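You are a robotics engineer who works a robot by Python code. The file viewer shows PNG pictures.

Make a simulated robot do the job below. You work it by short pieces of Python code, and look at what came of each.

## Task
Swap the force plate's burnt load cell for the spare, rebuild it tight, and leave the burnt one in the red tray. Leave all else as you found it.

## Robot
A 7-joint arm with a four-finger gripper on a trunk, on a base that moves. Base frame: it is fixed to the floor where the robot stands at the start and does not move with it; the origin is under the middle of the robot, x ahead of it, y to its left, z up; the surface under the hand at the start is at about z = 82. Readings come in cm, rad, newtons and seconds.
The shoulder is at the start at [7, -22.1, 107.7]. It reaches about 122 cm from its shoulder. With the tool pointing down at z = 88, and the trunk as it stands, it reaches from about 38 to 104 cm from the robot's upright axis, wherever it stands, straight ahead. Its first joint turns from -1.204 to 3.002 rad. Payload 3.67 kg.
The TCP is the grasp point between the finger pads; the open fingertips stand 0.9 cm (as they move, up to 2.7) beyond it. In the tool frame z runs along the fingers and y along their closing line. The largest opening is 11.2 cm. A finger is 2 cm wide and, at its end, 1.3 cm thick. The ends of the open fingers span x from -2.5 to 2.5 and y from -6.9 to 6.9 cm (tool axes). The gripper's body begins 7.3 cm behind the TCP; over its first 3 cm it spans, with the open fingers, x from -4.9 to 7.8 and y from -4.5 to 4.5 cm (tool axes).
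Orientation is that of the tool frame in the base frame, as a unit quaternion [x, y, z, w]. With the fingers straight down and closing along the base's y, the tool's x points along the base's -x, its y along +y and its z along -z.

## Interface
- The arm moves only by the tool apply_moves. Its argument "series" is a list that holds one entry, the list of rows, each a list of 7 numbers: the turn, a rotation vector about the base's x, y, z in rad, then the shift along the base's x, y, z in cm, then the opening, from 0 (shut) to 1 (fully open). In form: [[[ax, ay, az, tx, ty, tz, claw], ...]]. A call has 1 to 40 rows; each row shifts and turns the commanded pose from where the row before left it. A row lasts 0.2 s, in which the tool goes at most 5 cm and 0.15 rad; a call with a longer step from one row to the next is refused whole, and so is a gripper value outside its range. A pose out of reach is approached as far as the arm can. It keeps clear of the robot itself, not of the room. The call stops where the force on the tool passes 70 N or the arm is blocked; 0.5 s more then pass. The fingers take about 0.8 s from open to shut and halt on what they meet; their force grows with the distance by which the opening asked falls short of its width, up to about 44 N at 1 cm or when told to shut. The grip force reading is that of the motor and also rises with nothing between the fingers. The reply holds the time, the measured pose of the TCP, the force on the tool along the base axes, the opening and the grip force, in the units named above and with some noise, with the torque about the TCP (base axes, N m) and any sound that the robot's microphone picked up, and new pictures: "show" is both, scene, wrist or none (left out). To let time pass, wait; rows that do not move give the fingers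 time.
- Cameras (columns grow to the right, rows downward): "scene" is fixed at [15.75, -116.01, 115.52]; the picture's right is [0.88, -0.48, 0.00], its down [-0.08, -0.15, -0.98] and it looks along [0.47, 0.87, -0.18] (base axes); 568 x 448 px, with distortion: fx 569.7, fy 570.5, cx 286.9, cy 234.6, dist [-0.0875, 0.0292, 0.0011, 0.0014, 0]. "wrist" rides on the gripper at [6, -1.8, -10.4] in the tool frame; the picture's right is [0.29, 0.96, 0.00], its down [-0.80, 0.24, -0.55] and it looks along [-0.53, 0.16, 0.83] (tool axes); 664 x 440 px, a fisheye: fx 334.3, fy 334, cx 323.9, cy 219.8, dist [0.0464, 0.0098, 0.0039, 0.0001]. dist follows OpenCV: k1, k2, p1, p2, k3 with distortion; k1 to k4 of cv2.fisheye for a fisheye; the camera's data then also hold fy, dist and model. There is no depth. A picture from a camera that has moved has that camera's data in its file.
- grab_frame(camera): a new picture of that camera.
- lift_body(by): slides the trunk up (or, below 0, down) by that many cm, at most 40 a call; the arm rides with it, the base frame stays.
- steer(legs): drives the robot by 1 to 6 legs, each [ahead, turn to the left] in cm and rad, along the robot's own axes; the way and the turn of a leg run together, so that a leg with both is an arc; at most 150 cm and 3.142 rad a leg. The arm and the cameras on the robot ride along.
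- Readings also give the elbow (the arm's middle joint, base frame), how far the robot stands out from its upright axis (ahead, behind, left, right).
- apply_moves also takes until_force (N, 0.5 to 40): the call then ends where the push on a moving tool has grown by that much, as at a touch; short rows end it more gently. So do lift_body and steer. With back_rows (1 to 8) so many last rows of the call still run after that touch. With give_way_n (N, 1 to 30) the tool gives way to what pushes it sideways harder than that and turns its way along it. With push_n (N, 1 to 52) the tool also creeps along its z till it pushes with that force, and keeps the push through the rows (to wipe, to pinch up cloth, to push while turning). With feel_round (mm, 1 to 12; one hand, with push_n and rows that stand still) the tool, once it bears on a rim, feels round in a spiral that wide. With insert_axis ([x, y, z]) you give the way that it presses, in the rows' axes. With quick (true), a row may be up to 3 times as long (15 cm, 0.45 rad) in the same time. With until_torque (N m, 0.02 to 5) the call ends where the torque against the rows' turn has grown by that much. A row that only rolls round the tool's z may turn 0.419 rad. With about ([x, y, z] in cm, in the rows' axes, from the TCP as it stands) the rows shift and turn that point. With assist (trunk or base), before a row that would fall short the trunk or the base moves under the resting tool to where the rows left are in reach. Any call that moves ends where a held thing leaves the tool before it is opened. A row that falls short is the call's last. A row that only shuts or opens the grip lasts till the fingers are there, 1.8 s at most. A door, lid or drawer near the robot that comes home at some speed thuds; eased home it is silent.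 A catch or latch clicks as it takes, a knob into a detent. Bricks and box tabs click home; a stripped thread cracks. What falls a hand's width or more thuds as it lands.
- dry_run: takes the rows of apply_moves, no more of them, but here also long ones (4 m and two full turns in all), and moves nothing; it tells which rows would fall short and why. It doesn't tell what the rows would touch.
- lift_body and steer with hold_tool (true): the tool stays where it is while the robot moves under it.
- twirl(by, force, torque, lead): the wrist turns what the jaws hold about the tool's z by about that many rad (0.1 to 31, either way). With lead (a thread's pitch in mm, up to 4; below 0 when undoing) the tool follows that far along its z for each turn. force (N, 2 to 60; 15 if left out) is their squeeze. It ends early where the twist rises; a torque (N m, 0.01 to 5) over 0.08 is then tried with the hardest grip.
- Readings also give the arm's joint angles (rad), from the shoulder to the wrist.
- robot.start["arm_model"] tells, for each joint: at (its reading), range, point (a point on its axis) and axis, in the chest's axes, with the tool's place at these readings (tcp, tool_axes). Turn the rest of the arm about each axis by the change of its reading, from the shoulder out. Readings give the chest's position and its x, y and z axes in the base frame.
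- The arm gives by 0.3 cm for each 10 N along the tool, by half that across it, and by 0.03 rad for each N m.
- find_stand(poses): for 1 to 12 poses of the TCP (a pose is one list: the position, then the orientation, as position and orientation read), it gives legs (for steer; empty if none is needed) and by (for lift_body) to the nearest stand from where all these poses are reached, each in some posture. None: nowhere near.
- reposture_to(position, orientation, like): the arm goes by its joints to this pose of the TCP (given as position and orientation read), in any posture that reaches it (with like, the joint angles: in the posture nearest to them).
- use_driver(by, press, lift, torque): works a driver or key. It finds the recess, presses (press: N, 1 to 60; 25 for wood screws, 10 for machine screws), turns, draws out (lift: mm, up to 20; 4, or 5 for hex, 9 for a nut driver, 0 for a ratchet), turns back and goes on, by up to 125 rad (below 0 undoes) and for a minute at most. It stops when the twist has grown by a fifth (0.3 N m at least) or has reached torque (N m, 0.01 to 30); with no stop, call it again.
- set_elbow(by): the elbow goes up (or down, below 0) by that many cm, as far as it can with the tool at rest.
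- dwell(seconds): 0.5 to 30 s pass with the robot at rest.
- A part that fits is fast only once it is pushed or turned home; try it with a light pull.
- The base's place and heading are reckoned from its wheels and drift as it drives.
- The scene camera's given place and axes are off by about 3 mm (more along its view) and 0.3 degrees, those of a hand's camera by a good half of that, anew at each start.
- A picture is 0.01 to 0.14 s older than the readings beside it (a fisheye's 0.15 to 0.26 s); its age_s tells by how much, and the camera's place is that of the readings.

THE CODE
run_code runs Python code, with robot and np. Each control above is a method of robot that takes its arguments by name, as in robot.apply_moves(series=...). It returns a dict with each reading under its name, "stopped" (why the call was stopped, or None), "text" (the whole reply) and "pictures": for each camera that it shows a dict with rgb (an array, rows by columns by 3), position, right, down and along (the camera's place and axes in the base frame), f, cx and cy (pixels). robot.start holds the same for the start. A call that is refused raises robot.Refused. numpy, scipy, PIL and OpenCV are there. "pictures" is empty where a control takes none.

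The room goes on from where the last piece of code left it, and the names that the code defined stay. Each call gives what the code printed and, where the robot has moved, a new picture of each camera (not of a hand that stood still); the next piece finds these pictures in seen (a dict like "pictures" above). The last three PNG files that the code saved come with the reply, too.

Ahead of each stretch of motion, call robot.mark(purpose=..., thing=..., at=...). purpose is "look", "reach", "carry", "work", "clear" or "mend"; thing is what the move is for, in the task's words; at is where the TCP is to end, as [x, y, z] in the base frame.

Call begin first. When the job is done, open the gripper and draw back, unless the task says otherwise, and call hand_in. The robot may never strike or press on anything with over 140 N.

Request:
begin()

```text
The code runs in /workdir/runs/start0.
t: 0.0
position: [49.92, 19.79, 100.98]
orientation: [0.0, 1.0, 0.0, 0.0]
contact_force: [-0.8, 0.2, 1.0]
ft_torque: [0.02, 0.02, 0.0]
gripper_width: 11.21
gripper_force: 0.0
joint angles: [2.759, -0.18, 0.81, 1.955, -0.216, -0.806, 0.965]
elbow: [28.3, -10.41, 153.62]
trunk travel left (down, up): [-52.5, 31.5]
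robot x, y, heading: [-0.11, 0.0, -0.002]
stands out: [56.7, 28.0, 30.0, 30.0]
chest position: [0.0, -0.08, 107.53]
chest axes: [[1.0, 0.0, -0.0001], [0.0, 1.0, 0.0001], [0.0001, -0.0001, 1.0]]
at 0 s; pictures: scene, wrist
```

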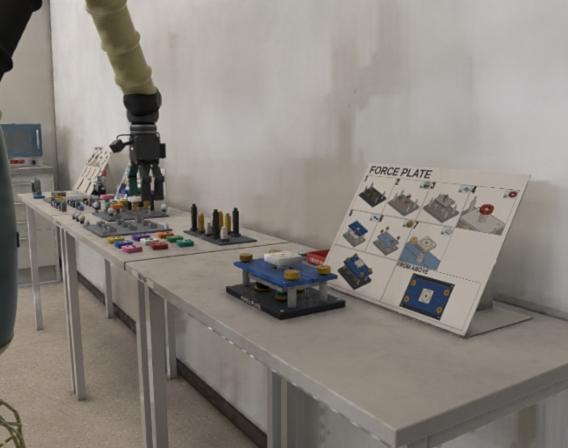

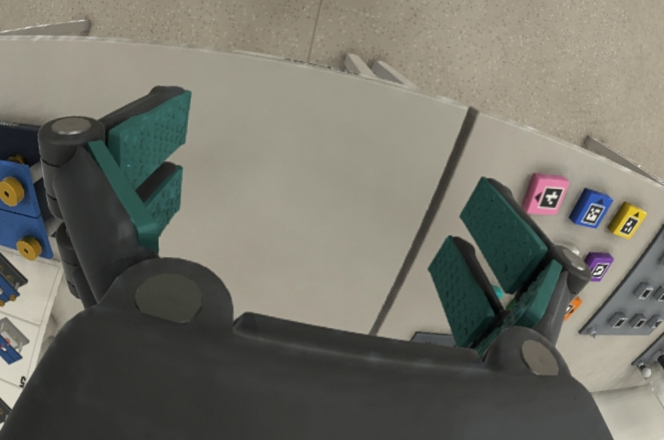

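```python
import cv2, json
from PIL import Image
s=robot.start
print(s.keys())
for k,v in s.items():
    if k!='pictures': print(k, v)
for c,p in s['pictures'].items():
    print(c,{k:v for k,v in p.items() if k!='rgb'})
im=s['pictures']['scene']['rgb']
def up(im,box,f,name):
    x0,y0,x1,y1=box
    Image.fromarray(cv2.resize(np.ascontiguousarray(im[y0:y1,x0:x1]),None,fx=f,fy=f,interpolation=cv2.INTER_CUBIC)).save(name)
up(im,(320,150,540,345),5,'a.png')
up(im,(210,230,360,330),7,'b.png')
```

```text
dict_keys(['stopped', 'text', 't', 'position', 'orientation', 'contact_force', 'ft_torque', 'gripper_width', 'gripper_force', 'joint angles', 'elbow', 'trunk travel left (down, up)', 'robot x, y, heading', 'stands out', 'chest position', 'chest axes', 'pictures', 'arm_model'])
stopped None
text t: 0.0
position: [49.92, 19.79, 100.98]
orientation: [0.0, 1.0, 0.0, 0.0]
contact_force: [-0.8, 0.2, 1.0]
ft_torque: [0.02, 0.02, 0.0]
gripper_width: 11.21
gripper_force: 0.0
joint angles: [2.759, -0.18, 0.81, 1.955, -0.216, -0.806, 0.965]
elbow: [28.3, -10.41, 153.62]
trunk travel left (down, up): [-52.5, 31.5]
robot x, y, heading: [-0.11, 0.0, -0.002]
stands out: [56.7, 28.0, 30.0, 30.0]
chest position: [0.0, -0.08, 107.53]
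chest axes: [[1.0, 0.0, -0.0001], [0.0, 1.0, 0.0001], [0.0001, -0.0001, 1.0]]
t 0.0
position [49.92, 19.79, 100.98]
orientation [0.0, 1.0, 0.0, 0.0]
contact_force [-0.8, 0.2, 1.0]
ft_torque [0.02, 0.02, 0.0]
gripper_width 11.21
gripper_force 0.0
joint angles [2.759, -0.18, 0.81, 1.955, -0.216, -0.806, 0.965]
elbow [28.3, -10.41, 153.62]
trunk travel left (down, up) [-52.5, 31.5]
robot x, y, heading [-0.11, 0.0, -0.002]
stands out [56.7, 28.0, 30.0, 30.0]
chest position [0.0, -0.08, 107.53]
chest axes [[1.0, 0.0, -0.0001], [0.0, 1.0, 0.0001], [0.0001, -0.0001, 1.0]]
arm_model {'at': [2.76006, -0.17994, 0.81036, 1.95547, -0.21694, -0.80599, 0.96499], 'range': [[-1.15192, 2.96706], [-0.40143, 2.56563], [-2.56563, 2.56563], [0.03491, 2.51327], [-2.86234, 2.86234], [-2.00713, 2.00713], [-3.00197, 3.00197]], 'point': [[6.99, -13.61, 0.01], [6.99, -22.14, 0.01], [12.7, -19.35, 14.26], [28.19, -10.23, 46.12], [36.56, 0.47, 38.06], [49.96, 19.85, 15.47], [49.96, 19.85, 9.97]], 'axis': [[0.0, -1.0, 0.0001], [0.9281, 0.0, -0.3723], [0.3663, 0.179, 0.9131], [-0.7184, 0.6781, 0.1552], [0.4108, 0.5935, -0.6921], [0.8224, -0.5689, 0.0002], [0.0003, 0.0002, -1.0]], 'slides': [False, False, False, False, False, False, False], 'tcp': [49.97, 19.85, -6.68], 'tool_axes': [[-1.0, -0.0007, -0.0003], [-0.0007, 1.0, 0.0002], [0.0003, 0.0002, -1.0]]}
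scene {'position': array([  15.75, -116.01,  115.52]), 'right': array([ 0.8793, -0.4762,  0.    ]), 'down': array([-0.0836, -0.1543, -0.9845]), 'along': array([ 0.4688,  0.8657, -0.1755]), 'f': 569.7, 'cx': 286.9, 'cy': 234.6, 'fy': 570.5, 'dist': array([-0.0875,  0.0292,  0.0011,  0.0014,  0.    ]), 'model': 'radial', 'age_s': 0.05}
wrist {'position': array([ 43.97,  18.11, 111.47]), 'right': array([-0.2874,  0.9578,  0.0022]), 'down': array([0.7977, 0.2381, 0.554 ]), 'along': array([ 0.5302,  0.1609, -0.8325]), 'f': 334.3, 'cx': 323.9, 'cy': 219.8, 'fy': 334.0, 'dist': array([0.0464, 0.0098, 0.0039, 0.0001]), 'model': 'fisheye', 'age_s': 0.183}
at 0 s; pictures: a.png, b.png
```

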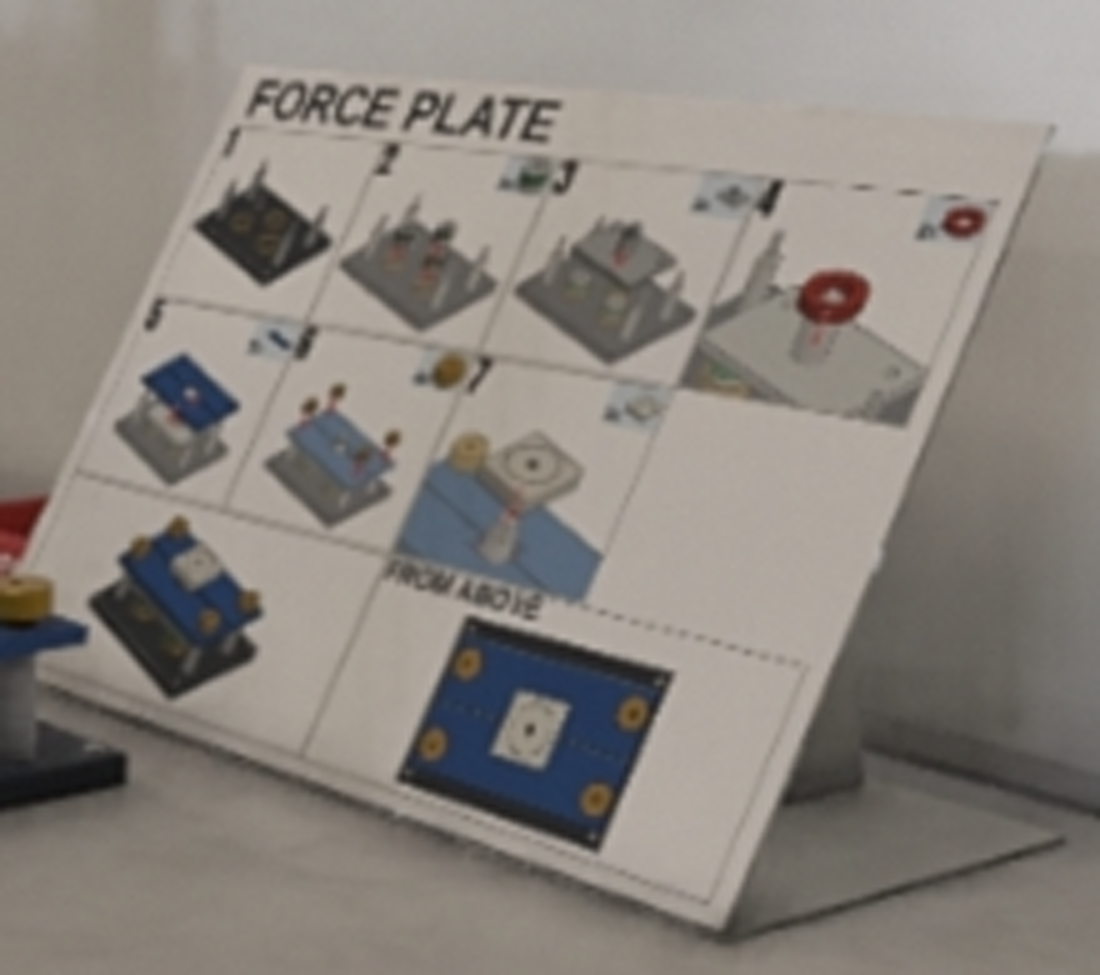

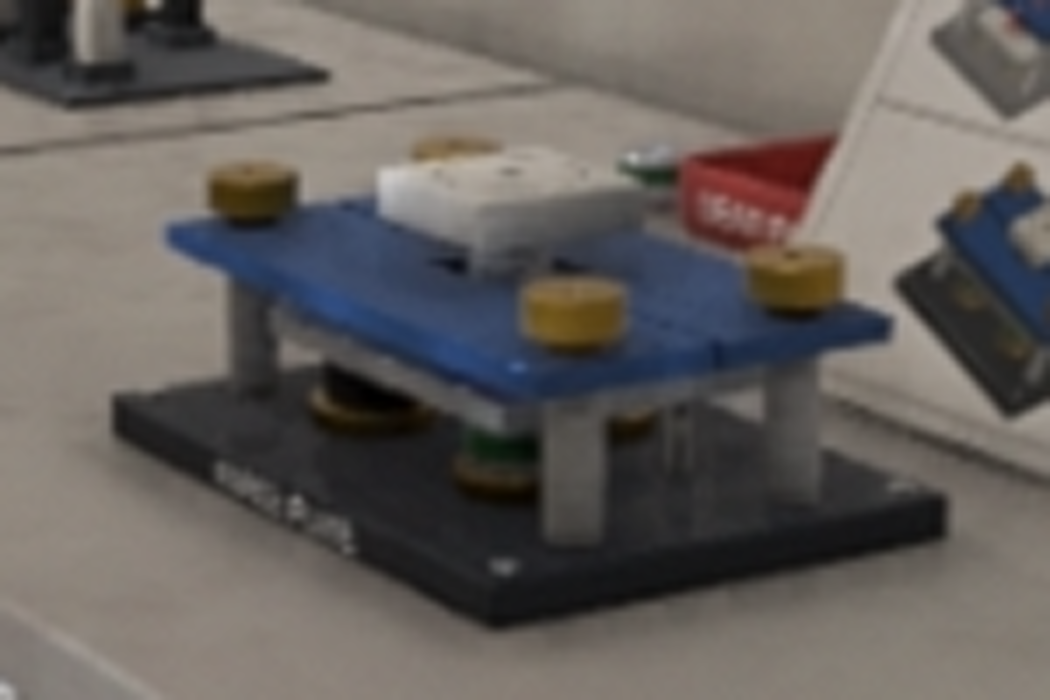

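```python
from scipy.spatial.transform import Rotation as Rot
def ray(p,u,v):
    K=np.array([[p['f'],0,p['cx']],[0,p.get('fy',p['f']),p['cy']],[0,0,1.]])
    pt=np.array([[[u,v]]],float)
    if p['model']=='fisheye':
        xd=(u-p['cx'])/p['f']; yd=(v-p['cy'])/p['fy']; td=np.hypot(xd,yd); k=p['dist']; t=td
        for _ in range(20):
            t=t-(t*(1+k[0]*t**2+k[1]*t**4+k[2]*t**6+k[3]*t**8)-td)/(1+3*k[0]*t**2+5*k[1]*t**4+7*k[2]*t**6+9*k[3]*t**8)
        sc=np.sin(t)/max(td,1e-9); c=np.array([xd*sc,yd*sc,np.cos(t)])
    else:
        n=cv2.undistortPoints(pt,K,np.array(p['dist']))[0,0]; c=np.array([n[0],n[1],1.])
    d=c[0]*np.array(p['right'])+c[1]*np.array(p['down'])+c[2]*np.array(p['along'])
    return d/np.linalg.norm(d)
def onz(p,u,v,z):
    d=ray(p,u,v); o=np.array(p['position']); return o+d*(z-o[2])/d[2]
def proj(p,X):
    X=np.atleast_2d(np.array(X,float))-np.array(p['position'])
    c=X@np.array([p['right'],p['down'],p['along']]).T
    k=p['dist']
    if p['model']=='fisheye':
        r=np.hypot(c[:,0],c[:,1]); t=np.arctan2(r,c[:,2]); td=t*(1+k[0]*t**2+k[1]*t**4+k[2]*t**6+k[3]*t**8)
        x=c[:,0]/np.maximum(r,1e-9)*td; y=c[:,1]/np.maximum(r,1e-9)*td
    else:
        a=c[:,0]/c[:,2]; b=c[:,1]/c[:,2]; r2=a*a+b*b; g=1+k[0]*r2+k[1]*r2**2+k[4]*r2**3
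        x=a*g+2*k[2]*a*b+k[3]*(r2+2*a*a); y=b*g+k[2]*(r2+2*b*b)+2*k[3]*a*b
    return np.stack([x*p['f']+p['cx'],y*p['fy']+p['cy']],1)
def tri(obs):
    A=np.zeros((3,3)); b=np.zeros(3)
    for p,u,v in obs:
        d=ray(p,u,v); M=np.eye(3)-np.outer(d,d); A+=M; b+=M@np.array(p['position'])
    X=np.linalg.solve(A,b)
    return X,[np.round(proj(p,X)[0]-[u,v],1) for p,u,v in obs]
np.set_printoptions(precision=2,suppress=True,linewidth=160)
r=robot.grab_frame(camera='scene'); print(r.keys(), r['text'])
S=s['pictures']['scene']; W0=s['pictures']['wrist']
def bb(x,y): return (210+(x+.5)/7-.5,230+(y+.5)/7-.5)
for n,q in dict(bl=(113,432),bf=(495,628),br=(946,535)).items(): print(n,onz(S,*bb(*q),82))
for n,q in dict(board_r=(465,337),board_l=(325,286),foot=(532,318),tray=(308,263),tfront=(125,263),tfront2=(395,430)).items(): print(n,onz(S,*q,82))
print(tri([(S,*bb(253,176)),(W0,9,190)]))
print(tri([(S,*bb(455,148)),(W0,28,247)]))
```

```text
dict_keys(['stopped', 'text', 'taken', 'pictures']) taken
bl [60.59 -5.51 82.  ]
bf [ 62.21 -27.66  82.  ]
br [ 77.17 -26.52  82.  ]
board_r [ 85.01 -50.88  82.  ]
board_l [ 81.72 -12.    82.  ]
foot [103.38 -49.82  82.  ]
tray [89.98  9.46 82.  ]
tfront [47.46 32.27 82.  ]
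tfront2 [ 55.24 -69.22  82.  ]
(array([63.8 , -8.3 , 89.84]), [array([-1.6,  1.9]), array([-2.3,  4.8])])
(array([71.01, -7.73, 89.86]), [array([-1.3,  2. ]), array([-2. ,  4.2])])
at 0 s; pictures: none, as the robot has not moved
```

```python
def avg(cam,n=8):
    ps=[robot.grab_frame(camera=cam)['pictures'][cam] for _ in range(n)]
    p=dict(ps[-1]); p['rgb']=np.mean([q['rgb'].astype(float) for q in ps],0).round().astype(np.uint8)
    for k in ['position','right','down','along']:
        p[k]=np.mean([np.array(q[k]) for q in ps],0)
    return p
S=avg('scene',16)
def up(im,box,f,name,gain=1.0,gamma=1.0):
    x0,y0,x1,y1=box
    a=cv2.resize(np.ascontiguousarray(im[y0:y1,x0:x1]),None,fx=f,fy=f,interpolation=cv2.INTER_LANCZOS4).astype(float)
    a=np.clip(255*(a*gain/255)**gamma,0,255).astype(np.uint8)
    Image.fromarray(a).save(name)
src=np.float32([[369,163],[530.5,175],[465,336],[321,284]])
H=cv2.getPerspectiveTransform(src,np.float32([[0,0],[1300,0],[1300,950],[0,950]]))
Image.fromarray(cv2.warpPerspective(S['rgb'],H,(1300,950),flags=cv2.INTER_LANCZOS4)).save('a.png')
up(S['rgb'],(220,240,350,325),9,'b.png',1.3,0.7)
up(S['rgb'],(0,100,290,280),4,'c.png',1.2,0.9)
```

```text
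at 0 s; pictures: a.png, b.png, c.png
```

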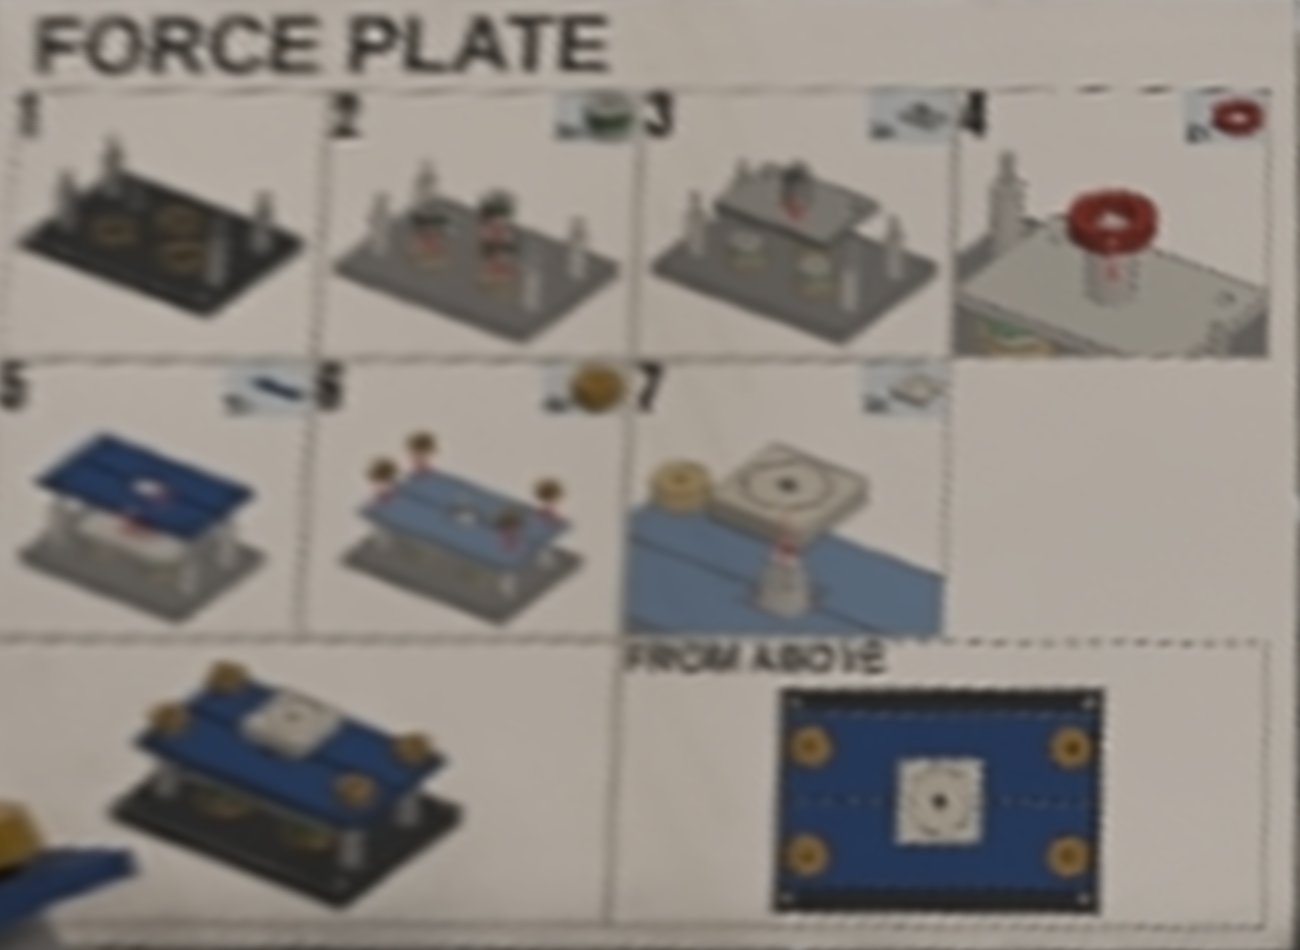

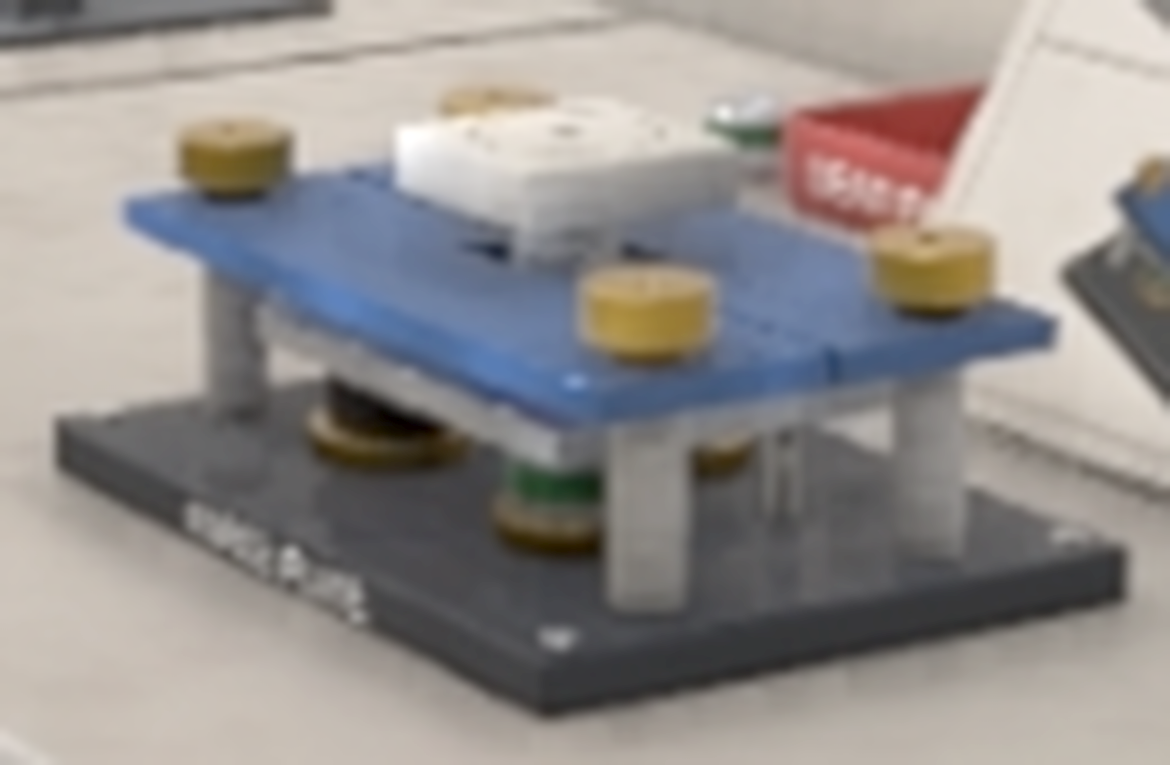

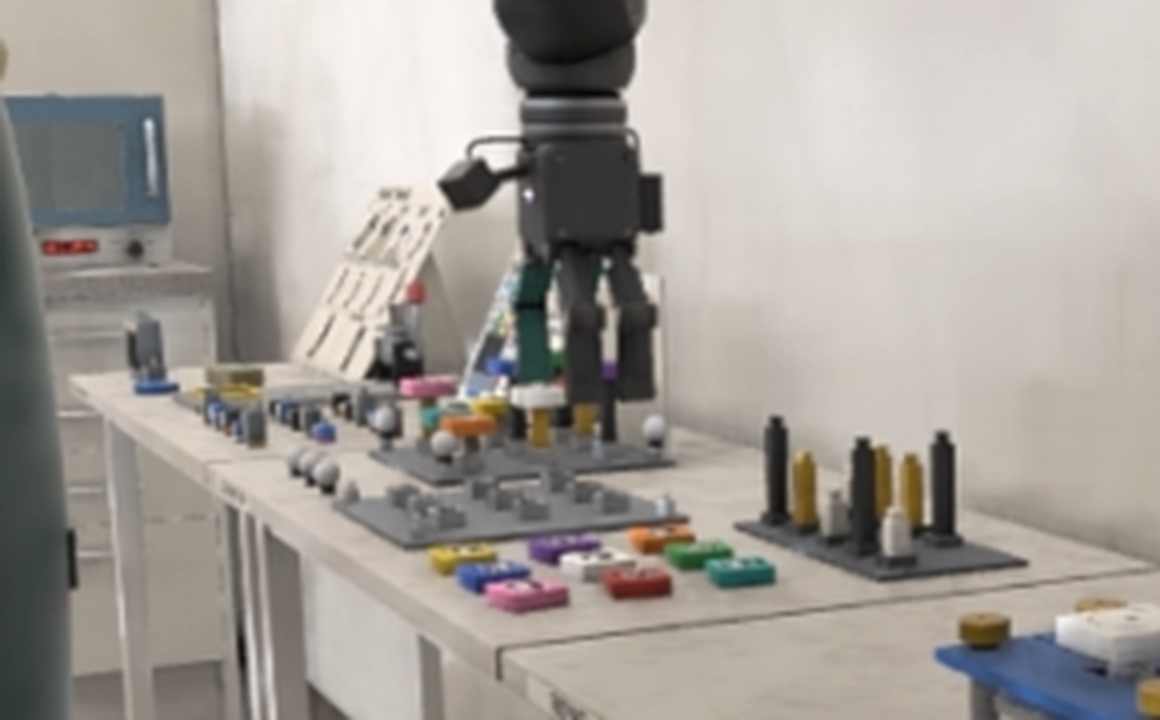

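```python
R0=Rot.from_quat([0,1,0,0])
def ori(yaw=0,tilt=0):
    # yaw about base z (deg); tilt>0 points the fingers forward
    return Rot.from_euler('z',yaw,degrees=True)*Rot.from_euler('y',-tilt,degrees=True)*R0
st={'p':np.array(s['position']),'R':Rot.from_quat(s['orientation']),'g':1.0,'r':s}
def upd(r,show=True):
    st['r']=r; st['p']=np.array(r['position']); st['R']=Rot.from_quat(r['orientation'])
    if show:
        e=(st['R']*R0.inv()).as_rotvec(degrees=True)
        print('t',r['t'],'p',r['position'],'rot',e,'F',r['contact_force'],'T',r['ft_torque'],'w',r['gripper_width'],'gf',r['gripper_force'],'stop',r['stopped'])
        std=('t:','position','orientation','contact_force','ft_torque','gripper_','joint angles','elbow','trunk travel','robot x','stands out','chest')
        ex=[l for l in r['text'].split('\n') if not l.startswith(std)]
        if ex: print('   ',ex)
    return r
def path(wps,step=4.0,astep=0.13,p0=None,Ra=None,g0=None):
    # wps: list of (pos,R,grip); straight pieces
    p=st['p'].copy() if p0 is None else np.array(p0,float); R=st['R'] if Ra is None else Ra; g=st['g'] if g0 is None else g0; rows=[]
    for w in wps:
        q=np.array(w[0],float); Q=R if len(w)<2 or w[1] is None else w[1]; h=g if len(w)<3 or w[2] is None else w[2]
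        stp=step if len(w)<4 else w[3]
        rv=(Q*R.inv()).as_rotvec(); n=max(1,int(np.ceil(max(np.linalg.norm(q-p)/stp,np.linalg.norm(rv)/astep))))
        for i in range(n): rows.append([*(rv/n),*((q-p)/n),float(np.clip(g+(h-g)*(i+1)/n,0,1))])
        p,R,g=q,Q,h
    return [[float(x) for x in r] for r in rows]
def run(rows,**kw):
    r=robot.apply_moves(series=[rows],**kw); st['g']=rows[-1][6]; return upd(r)
def go(*wps,step=4.0,astep=0.13,**kw):
    return run(path(wps,step,astep),**kw)
rows=path([((63,0,105),ori(0,22),1.0)])
print(robot.dry_run(series=[rows])['text'])
robot.mark(purpose='look',thing='spare load cell, red tray and force plate',at=[63,0,105])
run(rows)
W1=avg('wrist',6); up(W1['rgb'],(0,0,664,440),2,'a.png')
print(st['r']['joint angles'])
```

```text
every row is in reach
t 2.0 p [63.08, 0.23, 105.07] rot [  0.23 -21.79   0.  ] F [0.2, 0.1, 0.0] T [-0.03, 0.0, -0.03] w 11.21 gf 0.1 stop None
    ["joints allow a turn about the tool's z of: [1.047, -4.538]"]
[2.878, -0.028, 0.476, 2.11, -0.559, -0.497, 0.908]
at 2 s; pictures: scene, wrist, a.png
```

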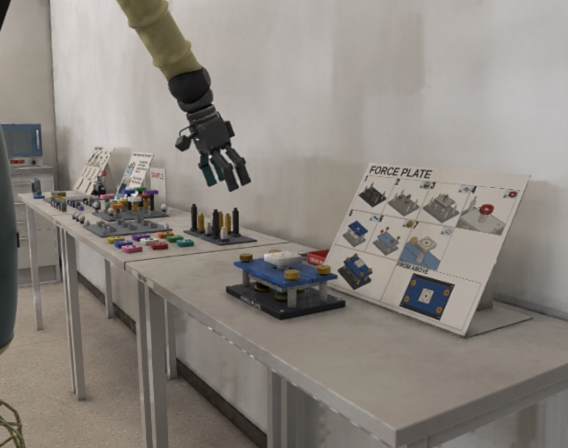

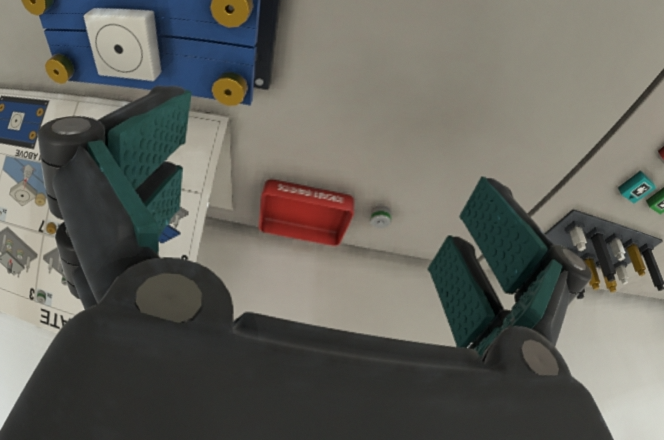

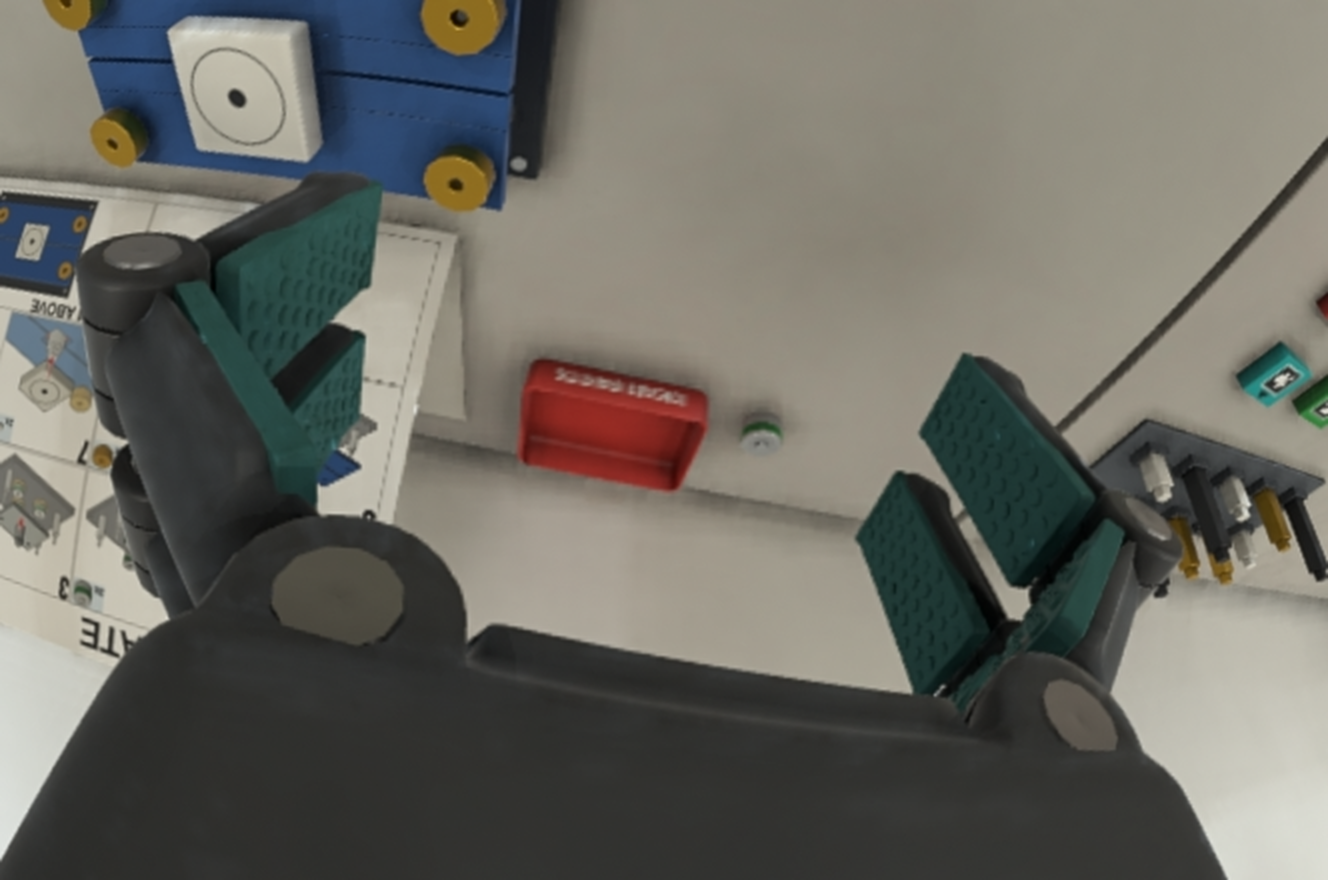

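```python
def sb(x,y): return (220+(x+.5)/9-.5,240+(y+.5)/9-.5)
def w2(x,y): return ((x+.5)/2-.5,(y+.5)/2-.5)
print('pad',tri([(S,*sb(567,131)),(W1,*w2(237,98))]))
print('nutFL',tri([(S,*sb(235,128)),(W1,*w2(459,18))]))
print('nutBL',tri([(S,*sb(497,97)),(W1,*w2(456,184))]))
print('nutBR',tri([(S,*sb(930,238)),(W1,*w2(112,144))]))
print('spare',tri([(S,*sb(748,100)),(W1,*w2(762,441))]))
for q in [(537,360),(708,392),(527,387),(706,420),(520,461),(676,489)]:
    print(q,onz(W1,*w2(*q),82),onz(W1,*w2(*q),85))
print('board corner',onz(W1,*w2(457,234),82),onz(W1,*w2(465,418),82),onz(W1,*w2(0,178),82))
up(W1['rgb'],(240,160,410,260),7,'a.png',1.2)
```

```text
pad (array([ 68.22, -16.69,  91.26]), [array([-1.4,  1.2]), array([-2. ,  4.2])])
nutFL (array([63.88, -8.06, 90.2 ]), [array([-1.7,  0.9]), array([-2.9,  5.1])])
nutBL (array([71.15, -7.53, 90.08]), [array([-1.4,  1.1]), array([-2.1,  4.1])])
nutBR (array([ 72.51, -25.31,  90.12]), [array([-1.1,  1.2]), array([-1.4,  3. ])])
spare (array([90.83, 14.37, 83.96]), [array([-1.2,  1.3]), array([-1.4,  2.8])])
(537, 360) [89.99 -2.77 82.  ] [86.42 -2.64 85.  ]
(708, 392) [88.67  9.48 82.  ] [85.23  8.4  85.  ]
(527, 387) [93.29 -3.06 82.  ] [89.4  -2.91 85.  ]
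(706, 420) [91.82 10.45 82.  ] [88.07  9.27 85.  ]
(520, 461) [103.78  -2.37  82.  ] [98.85 -2.29 85.  ]
(676, 489) [102.27  11.41  82.  ] [97.49 10.14 85.  ]
board corner [80.43 -9.17 82.  ] [99.3  -7.53 82.  ] [ 83.65 -46.66  82.  ]
at 2 s; pictures: a.png
```

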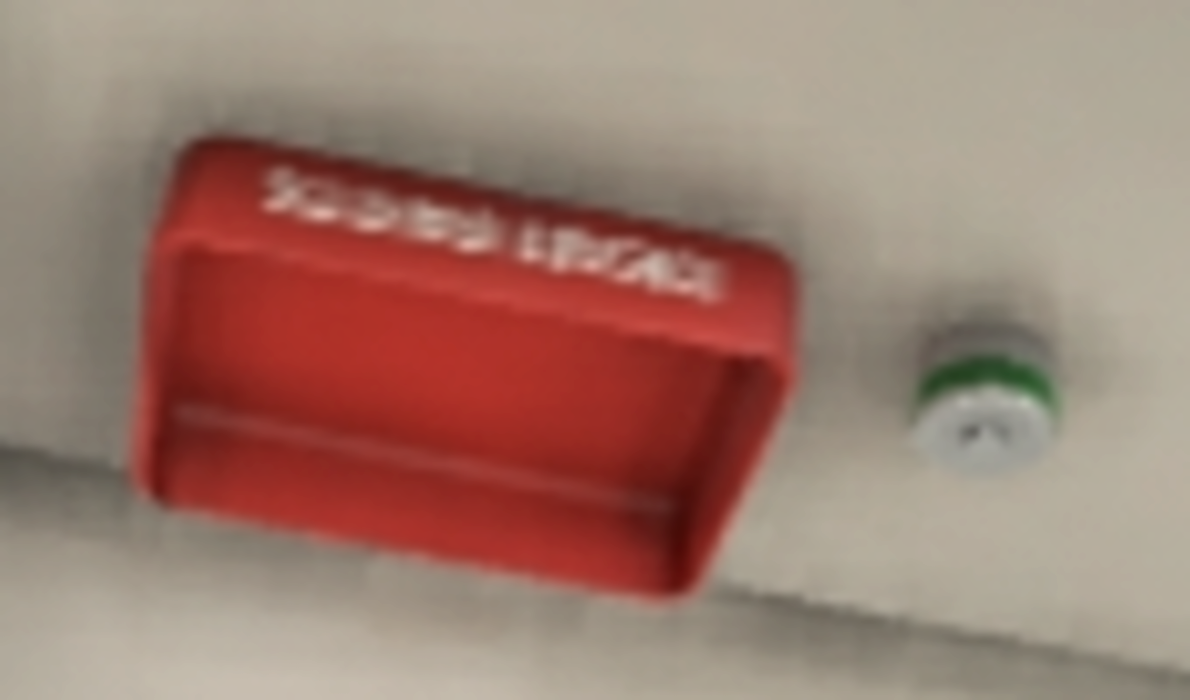

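```python
rows=path([((67,-20,103),ori(-18,40),1.0)])
print(robot.dry_run(series=[rows])['text'])
robot.mark(purpose='look',thing='force plate assembly board',at=[67,-20,103])
run(rows)
W2=avg('wrist',10); up(W2['rgb'][::-1,::-1],(80,80,600,440),3,'a.png',1.1)
print(st['r']['joint angles'])
```

```text
every row is in reach
t 5.8 p [66.95, -20.13, 102.64] rot [ -6.11 -39.69 -17.26] F [0.0, 0.1, 0.0] T [-0.02, 0.01, -0.01] w 11.21 gf 0.0 stop None
    ["joints allow a turn about the tool's z of: [1.222, -5.411]"]
[2.536, 0.712, 0.737, 2.286, -1.843, -1.148, 1.815]
at 6 s; pictures: scene, wrist, a.png
```

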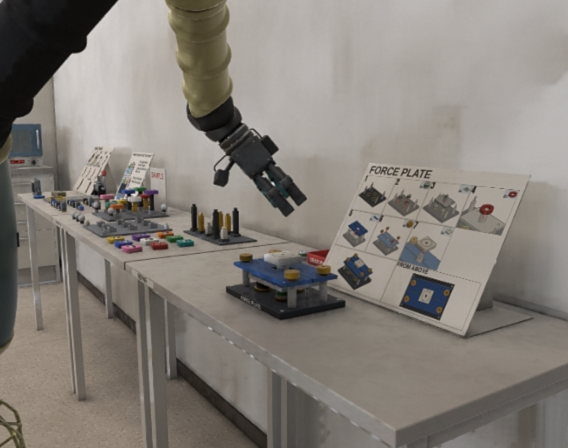

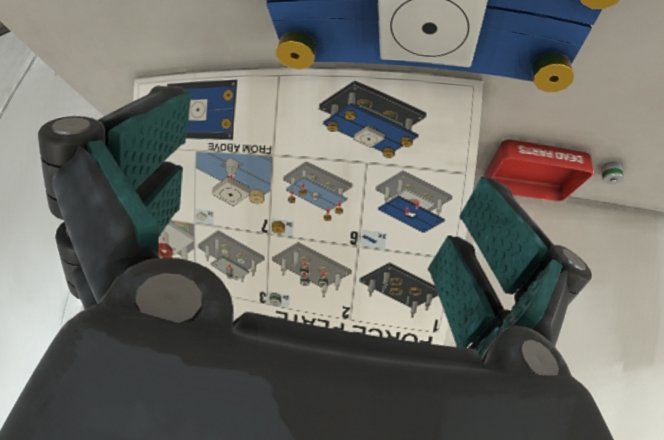

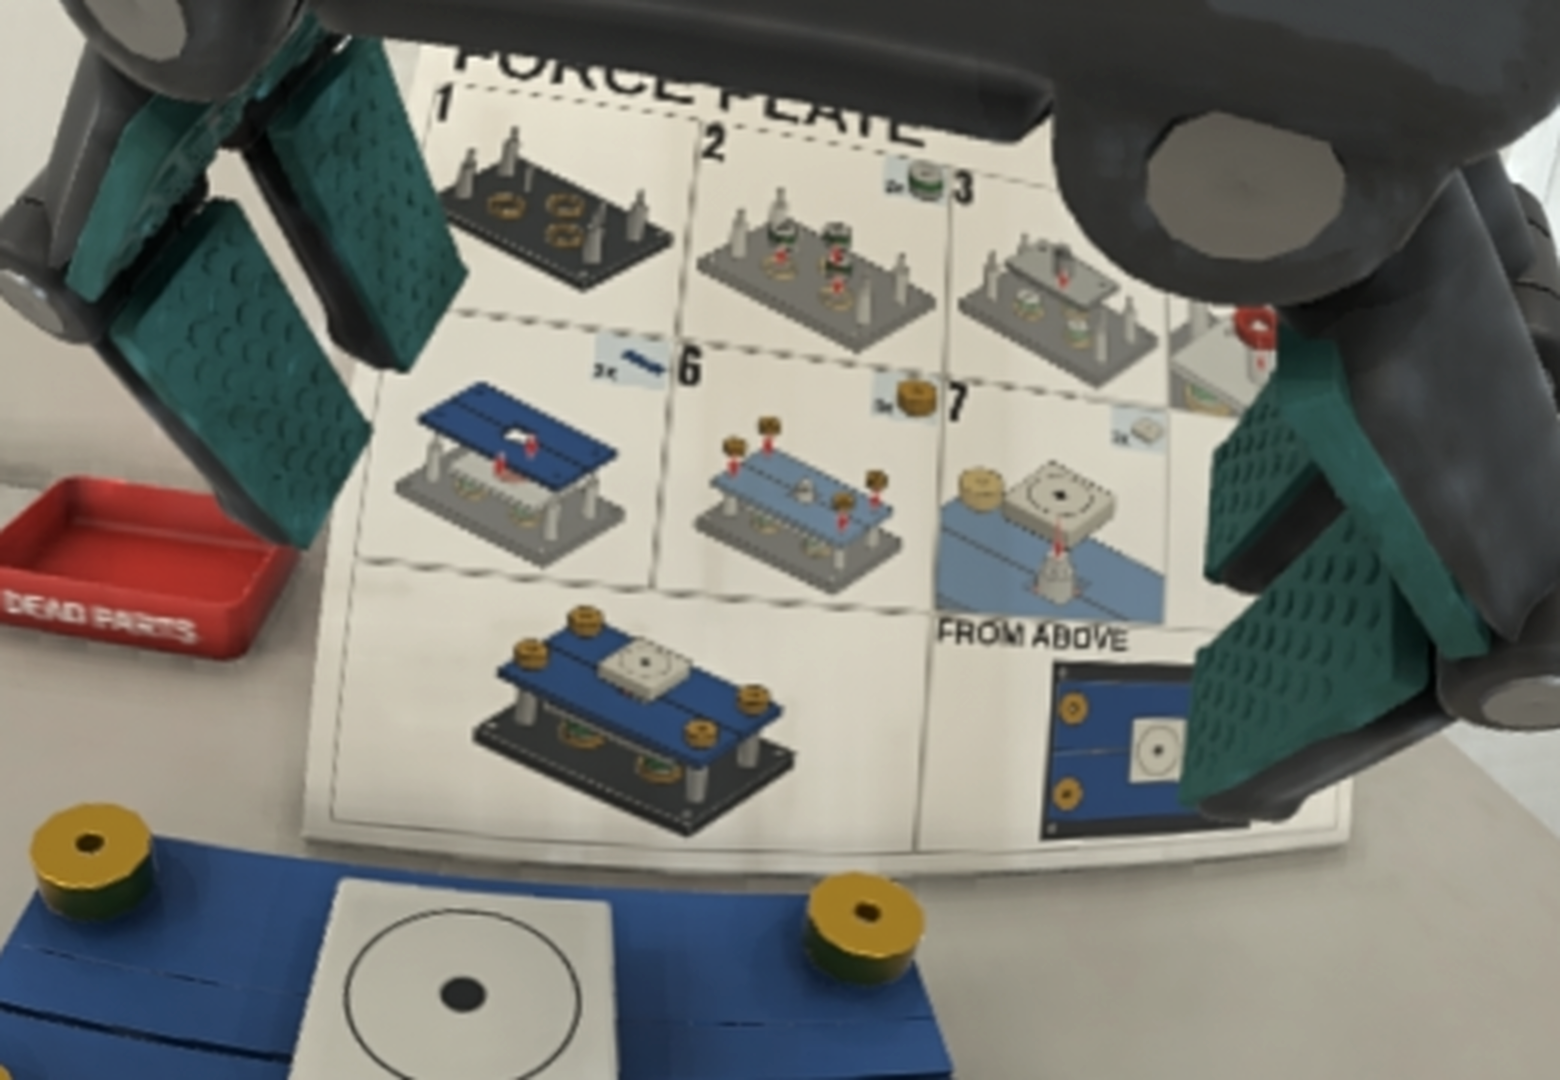

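```python
a=W2['rgb'][::-1,::-1]
up(a,(215,105,400,215),8,'a.png',1.1)
up(a,(385,135,520,300),7,'b.png',1.1)
up(a,(195,185,400,285),7,'c.png',1.1)
```

```text
at 6 s; pictures: a.png, b.png, c.png
```

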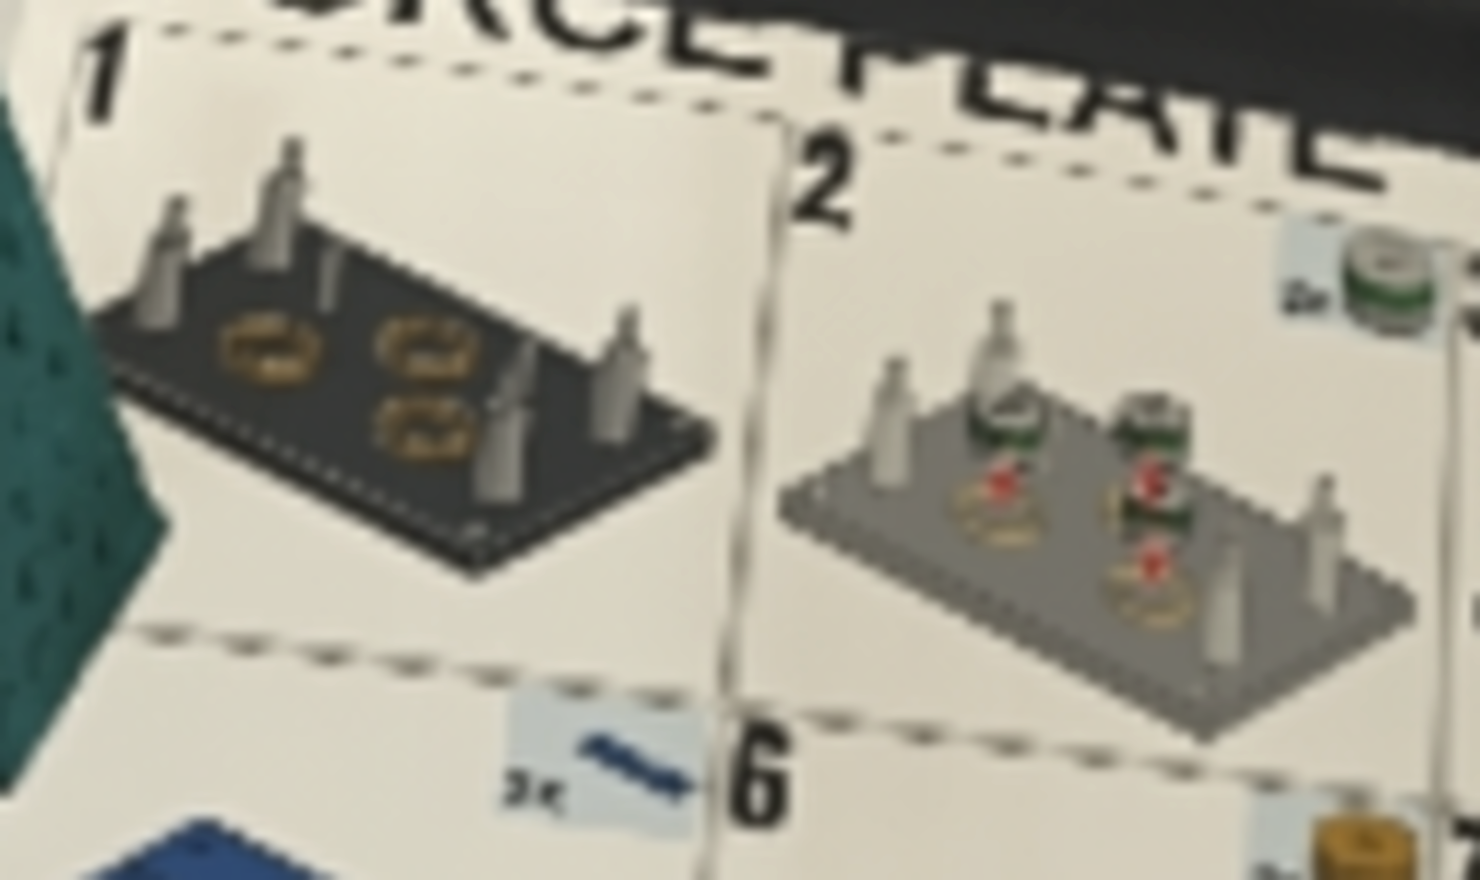

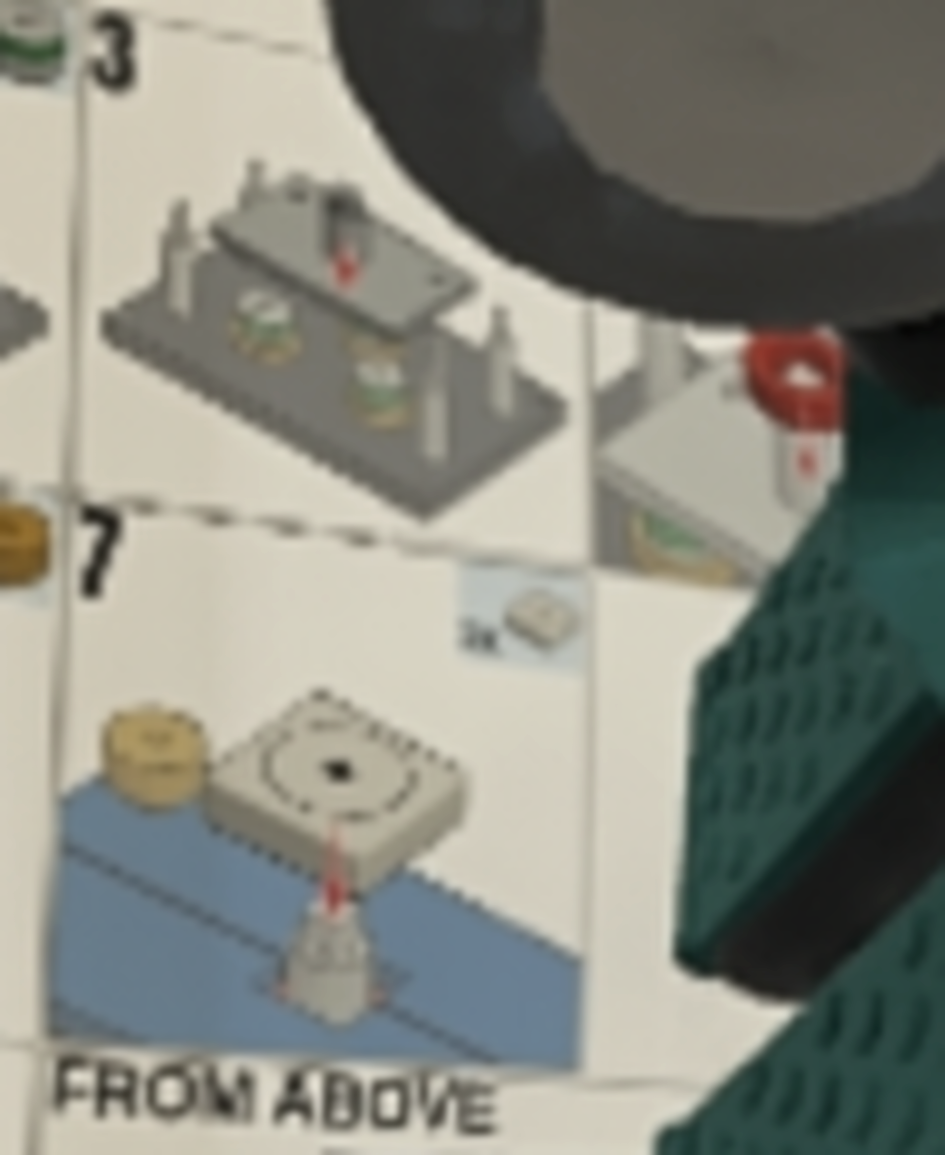

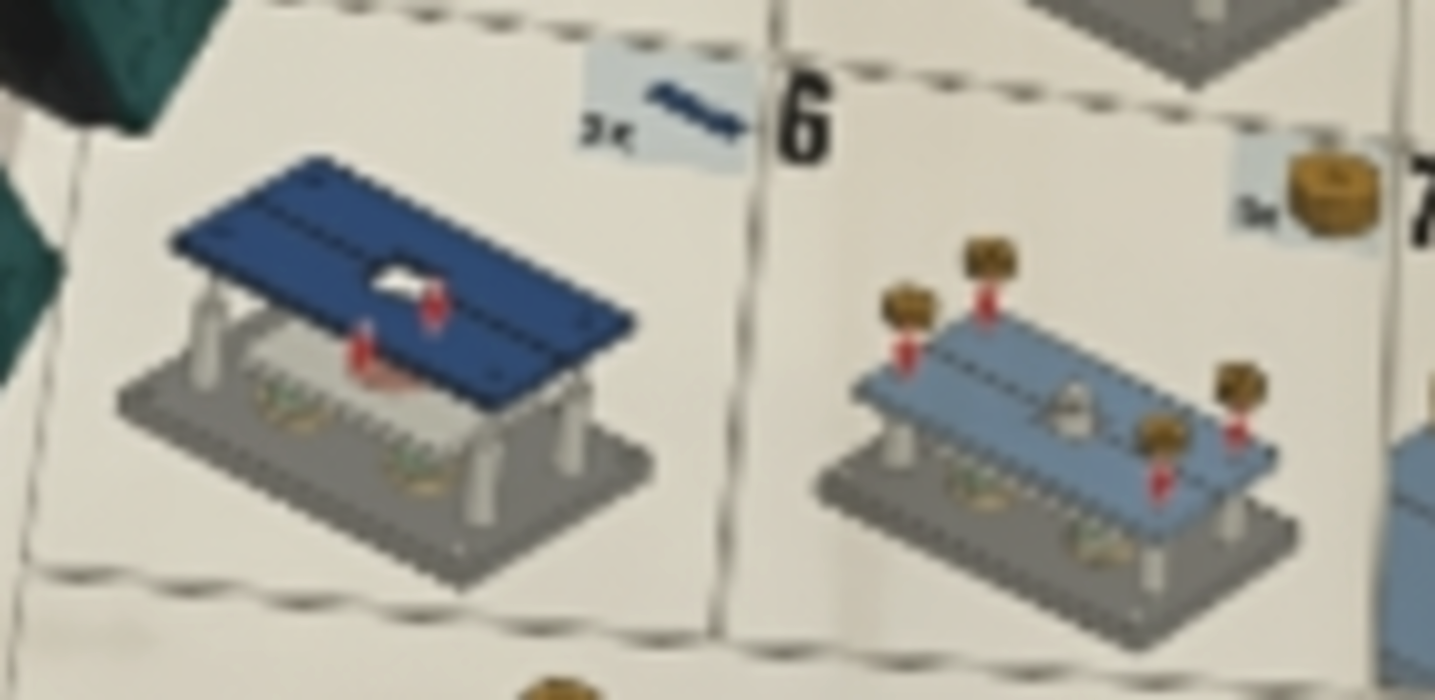

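```python
YAW=4.2
rows=path([((68.2,-16.7,100),ori(YAW,0),1.0)])
print(robot.dry_run(series=[rows])['text'])
robot.mark(purpose='reach',thing='force plate pad',at=[68.2,-16.7,100])
run(rows)
W3=avg('wrist',10); up(W3['rgb'],(0,0,664,440),2,'a.png',1.1)
print(st['r']['joint angles'],st['r']['elbow'])
print({k:v for k,v in W3.items() if k!='rgb'})
```

```text
every row is in reach
t 7.6 p [68.06, -16.83, 100.24] rot [ 0.11 -0.23  4.47] F [0.6, 0.2, -0.5] T [0.03, -0.03, 0.01] w 11.21 gf 0.1 stop None
    ["joints allow a turn about the tool's z of: [3.142, -4.014]"]
[2.334, 0.688, 0.887, 1.932, -1.075, -1.267, 0.887] [38.82, -52.8, 135.1]
{'position': array([ 62.3 , -19.06, 110.7 ]), 'right': array([-0.36,  0.93, -0.  ]), 'down': array([0.77, 0.3 , 0.56]), 'along': array([ 0.52,  0.2 , -0.83]), 'f': 334.3, 'cx': 323.9, 'cy': 219.8, 'fy': 334.0, 'dist': array([0.05, 0.01, 0.  , 0.  ]), 'model': 'fisheye', 'age_s': 0.202}
at 8 s; pictures: scene, wrist, a.png
```

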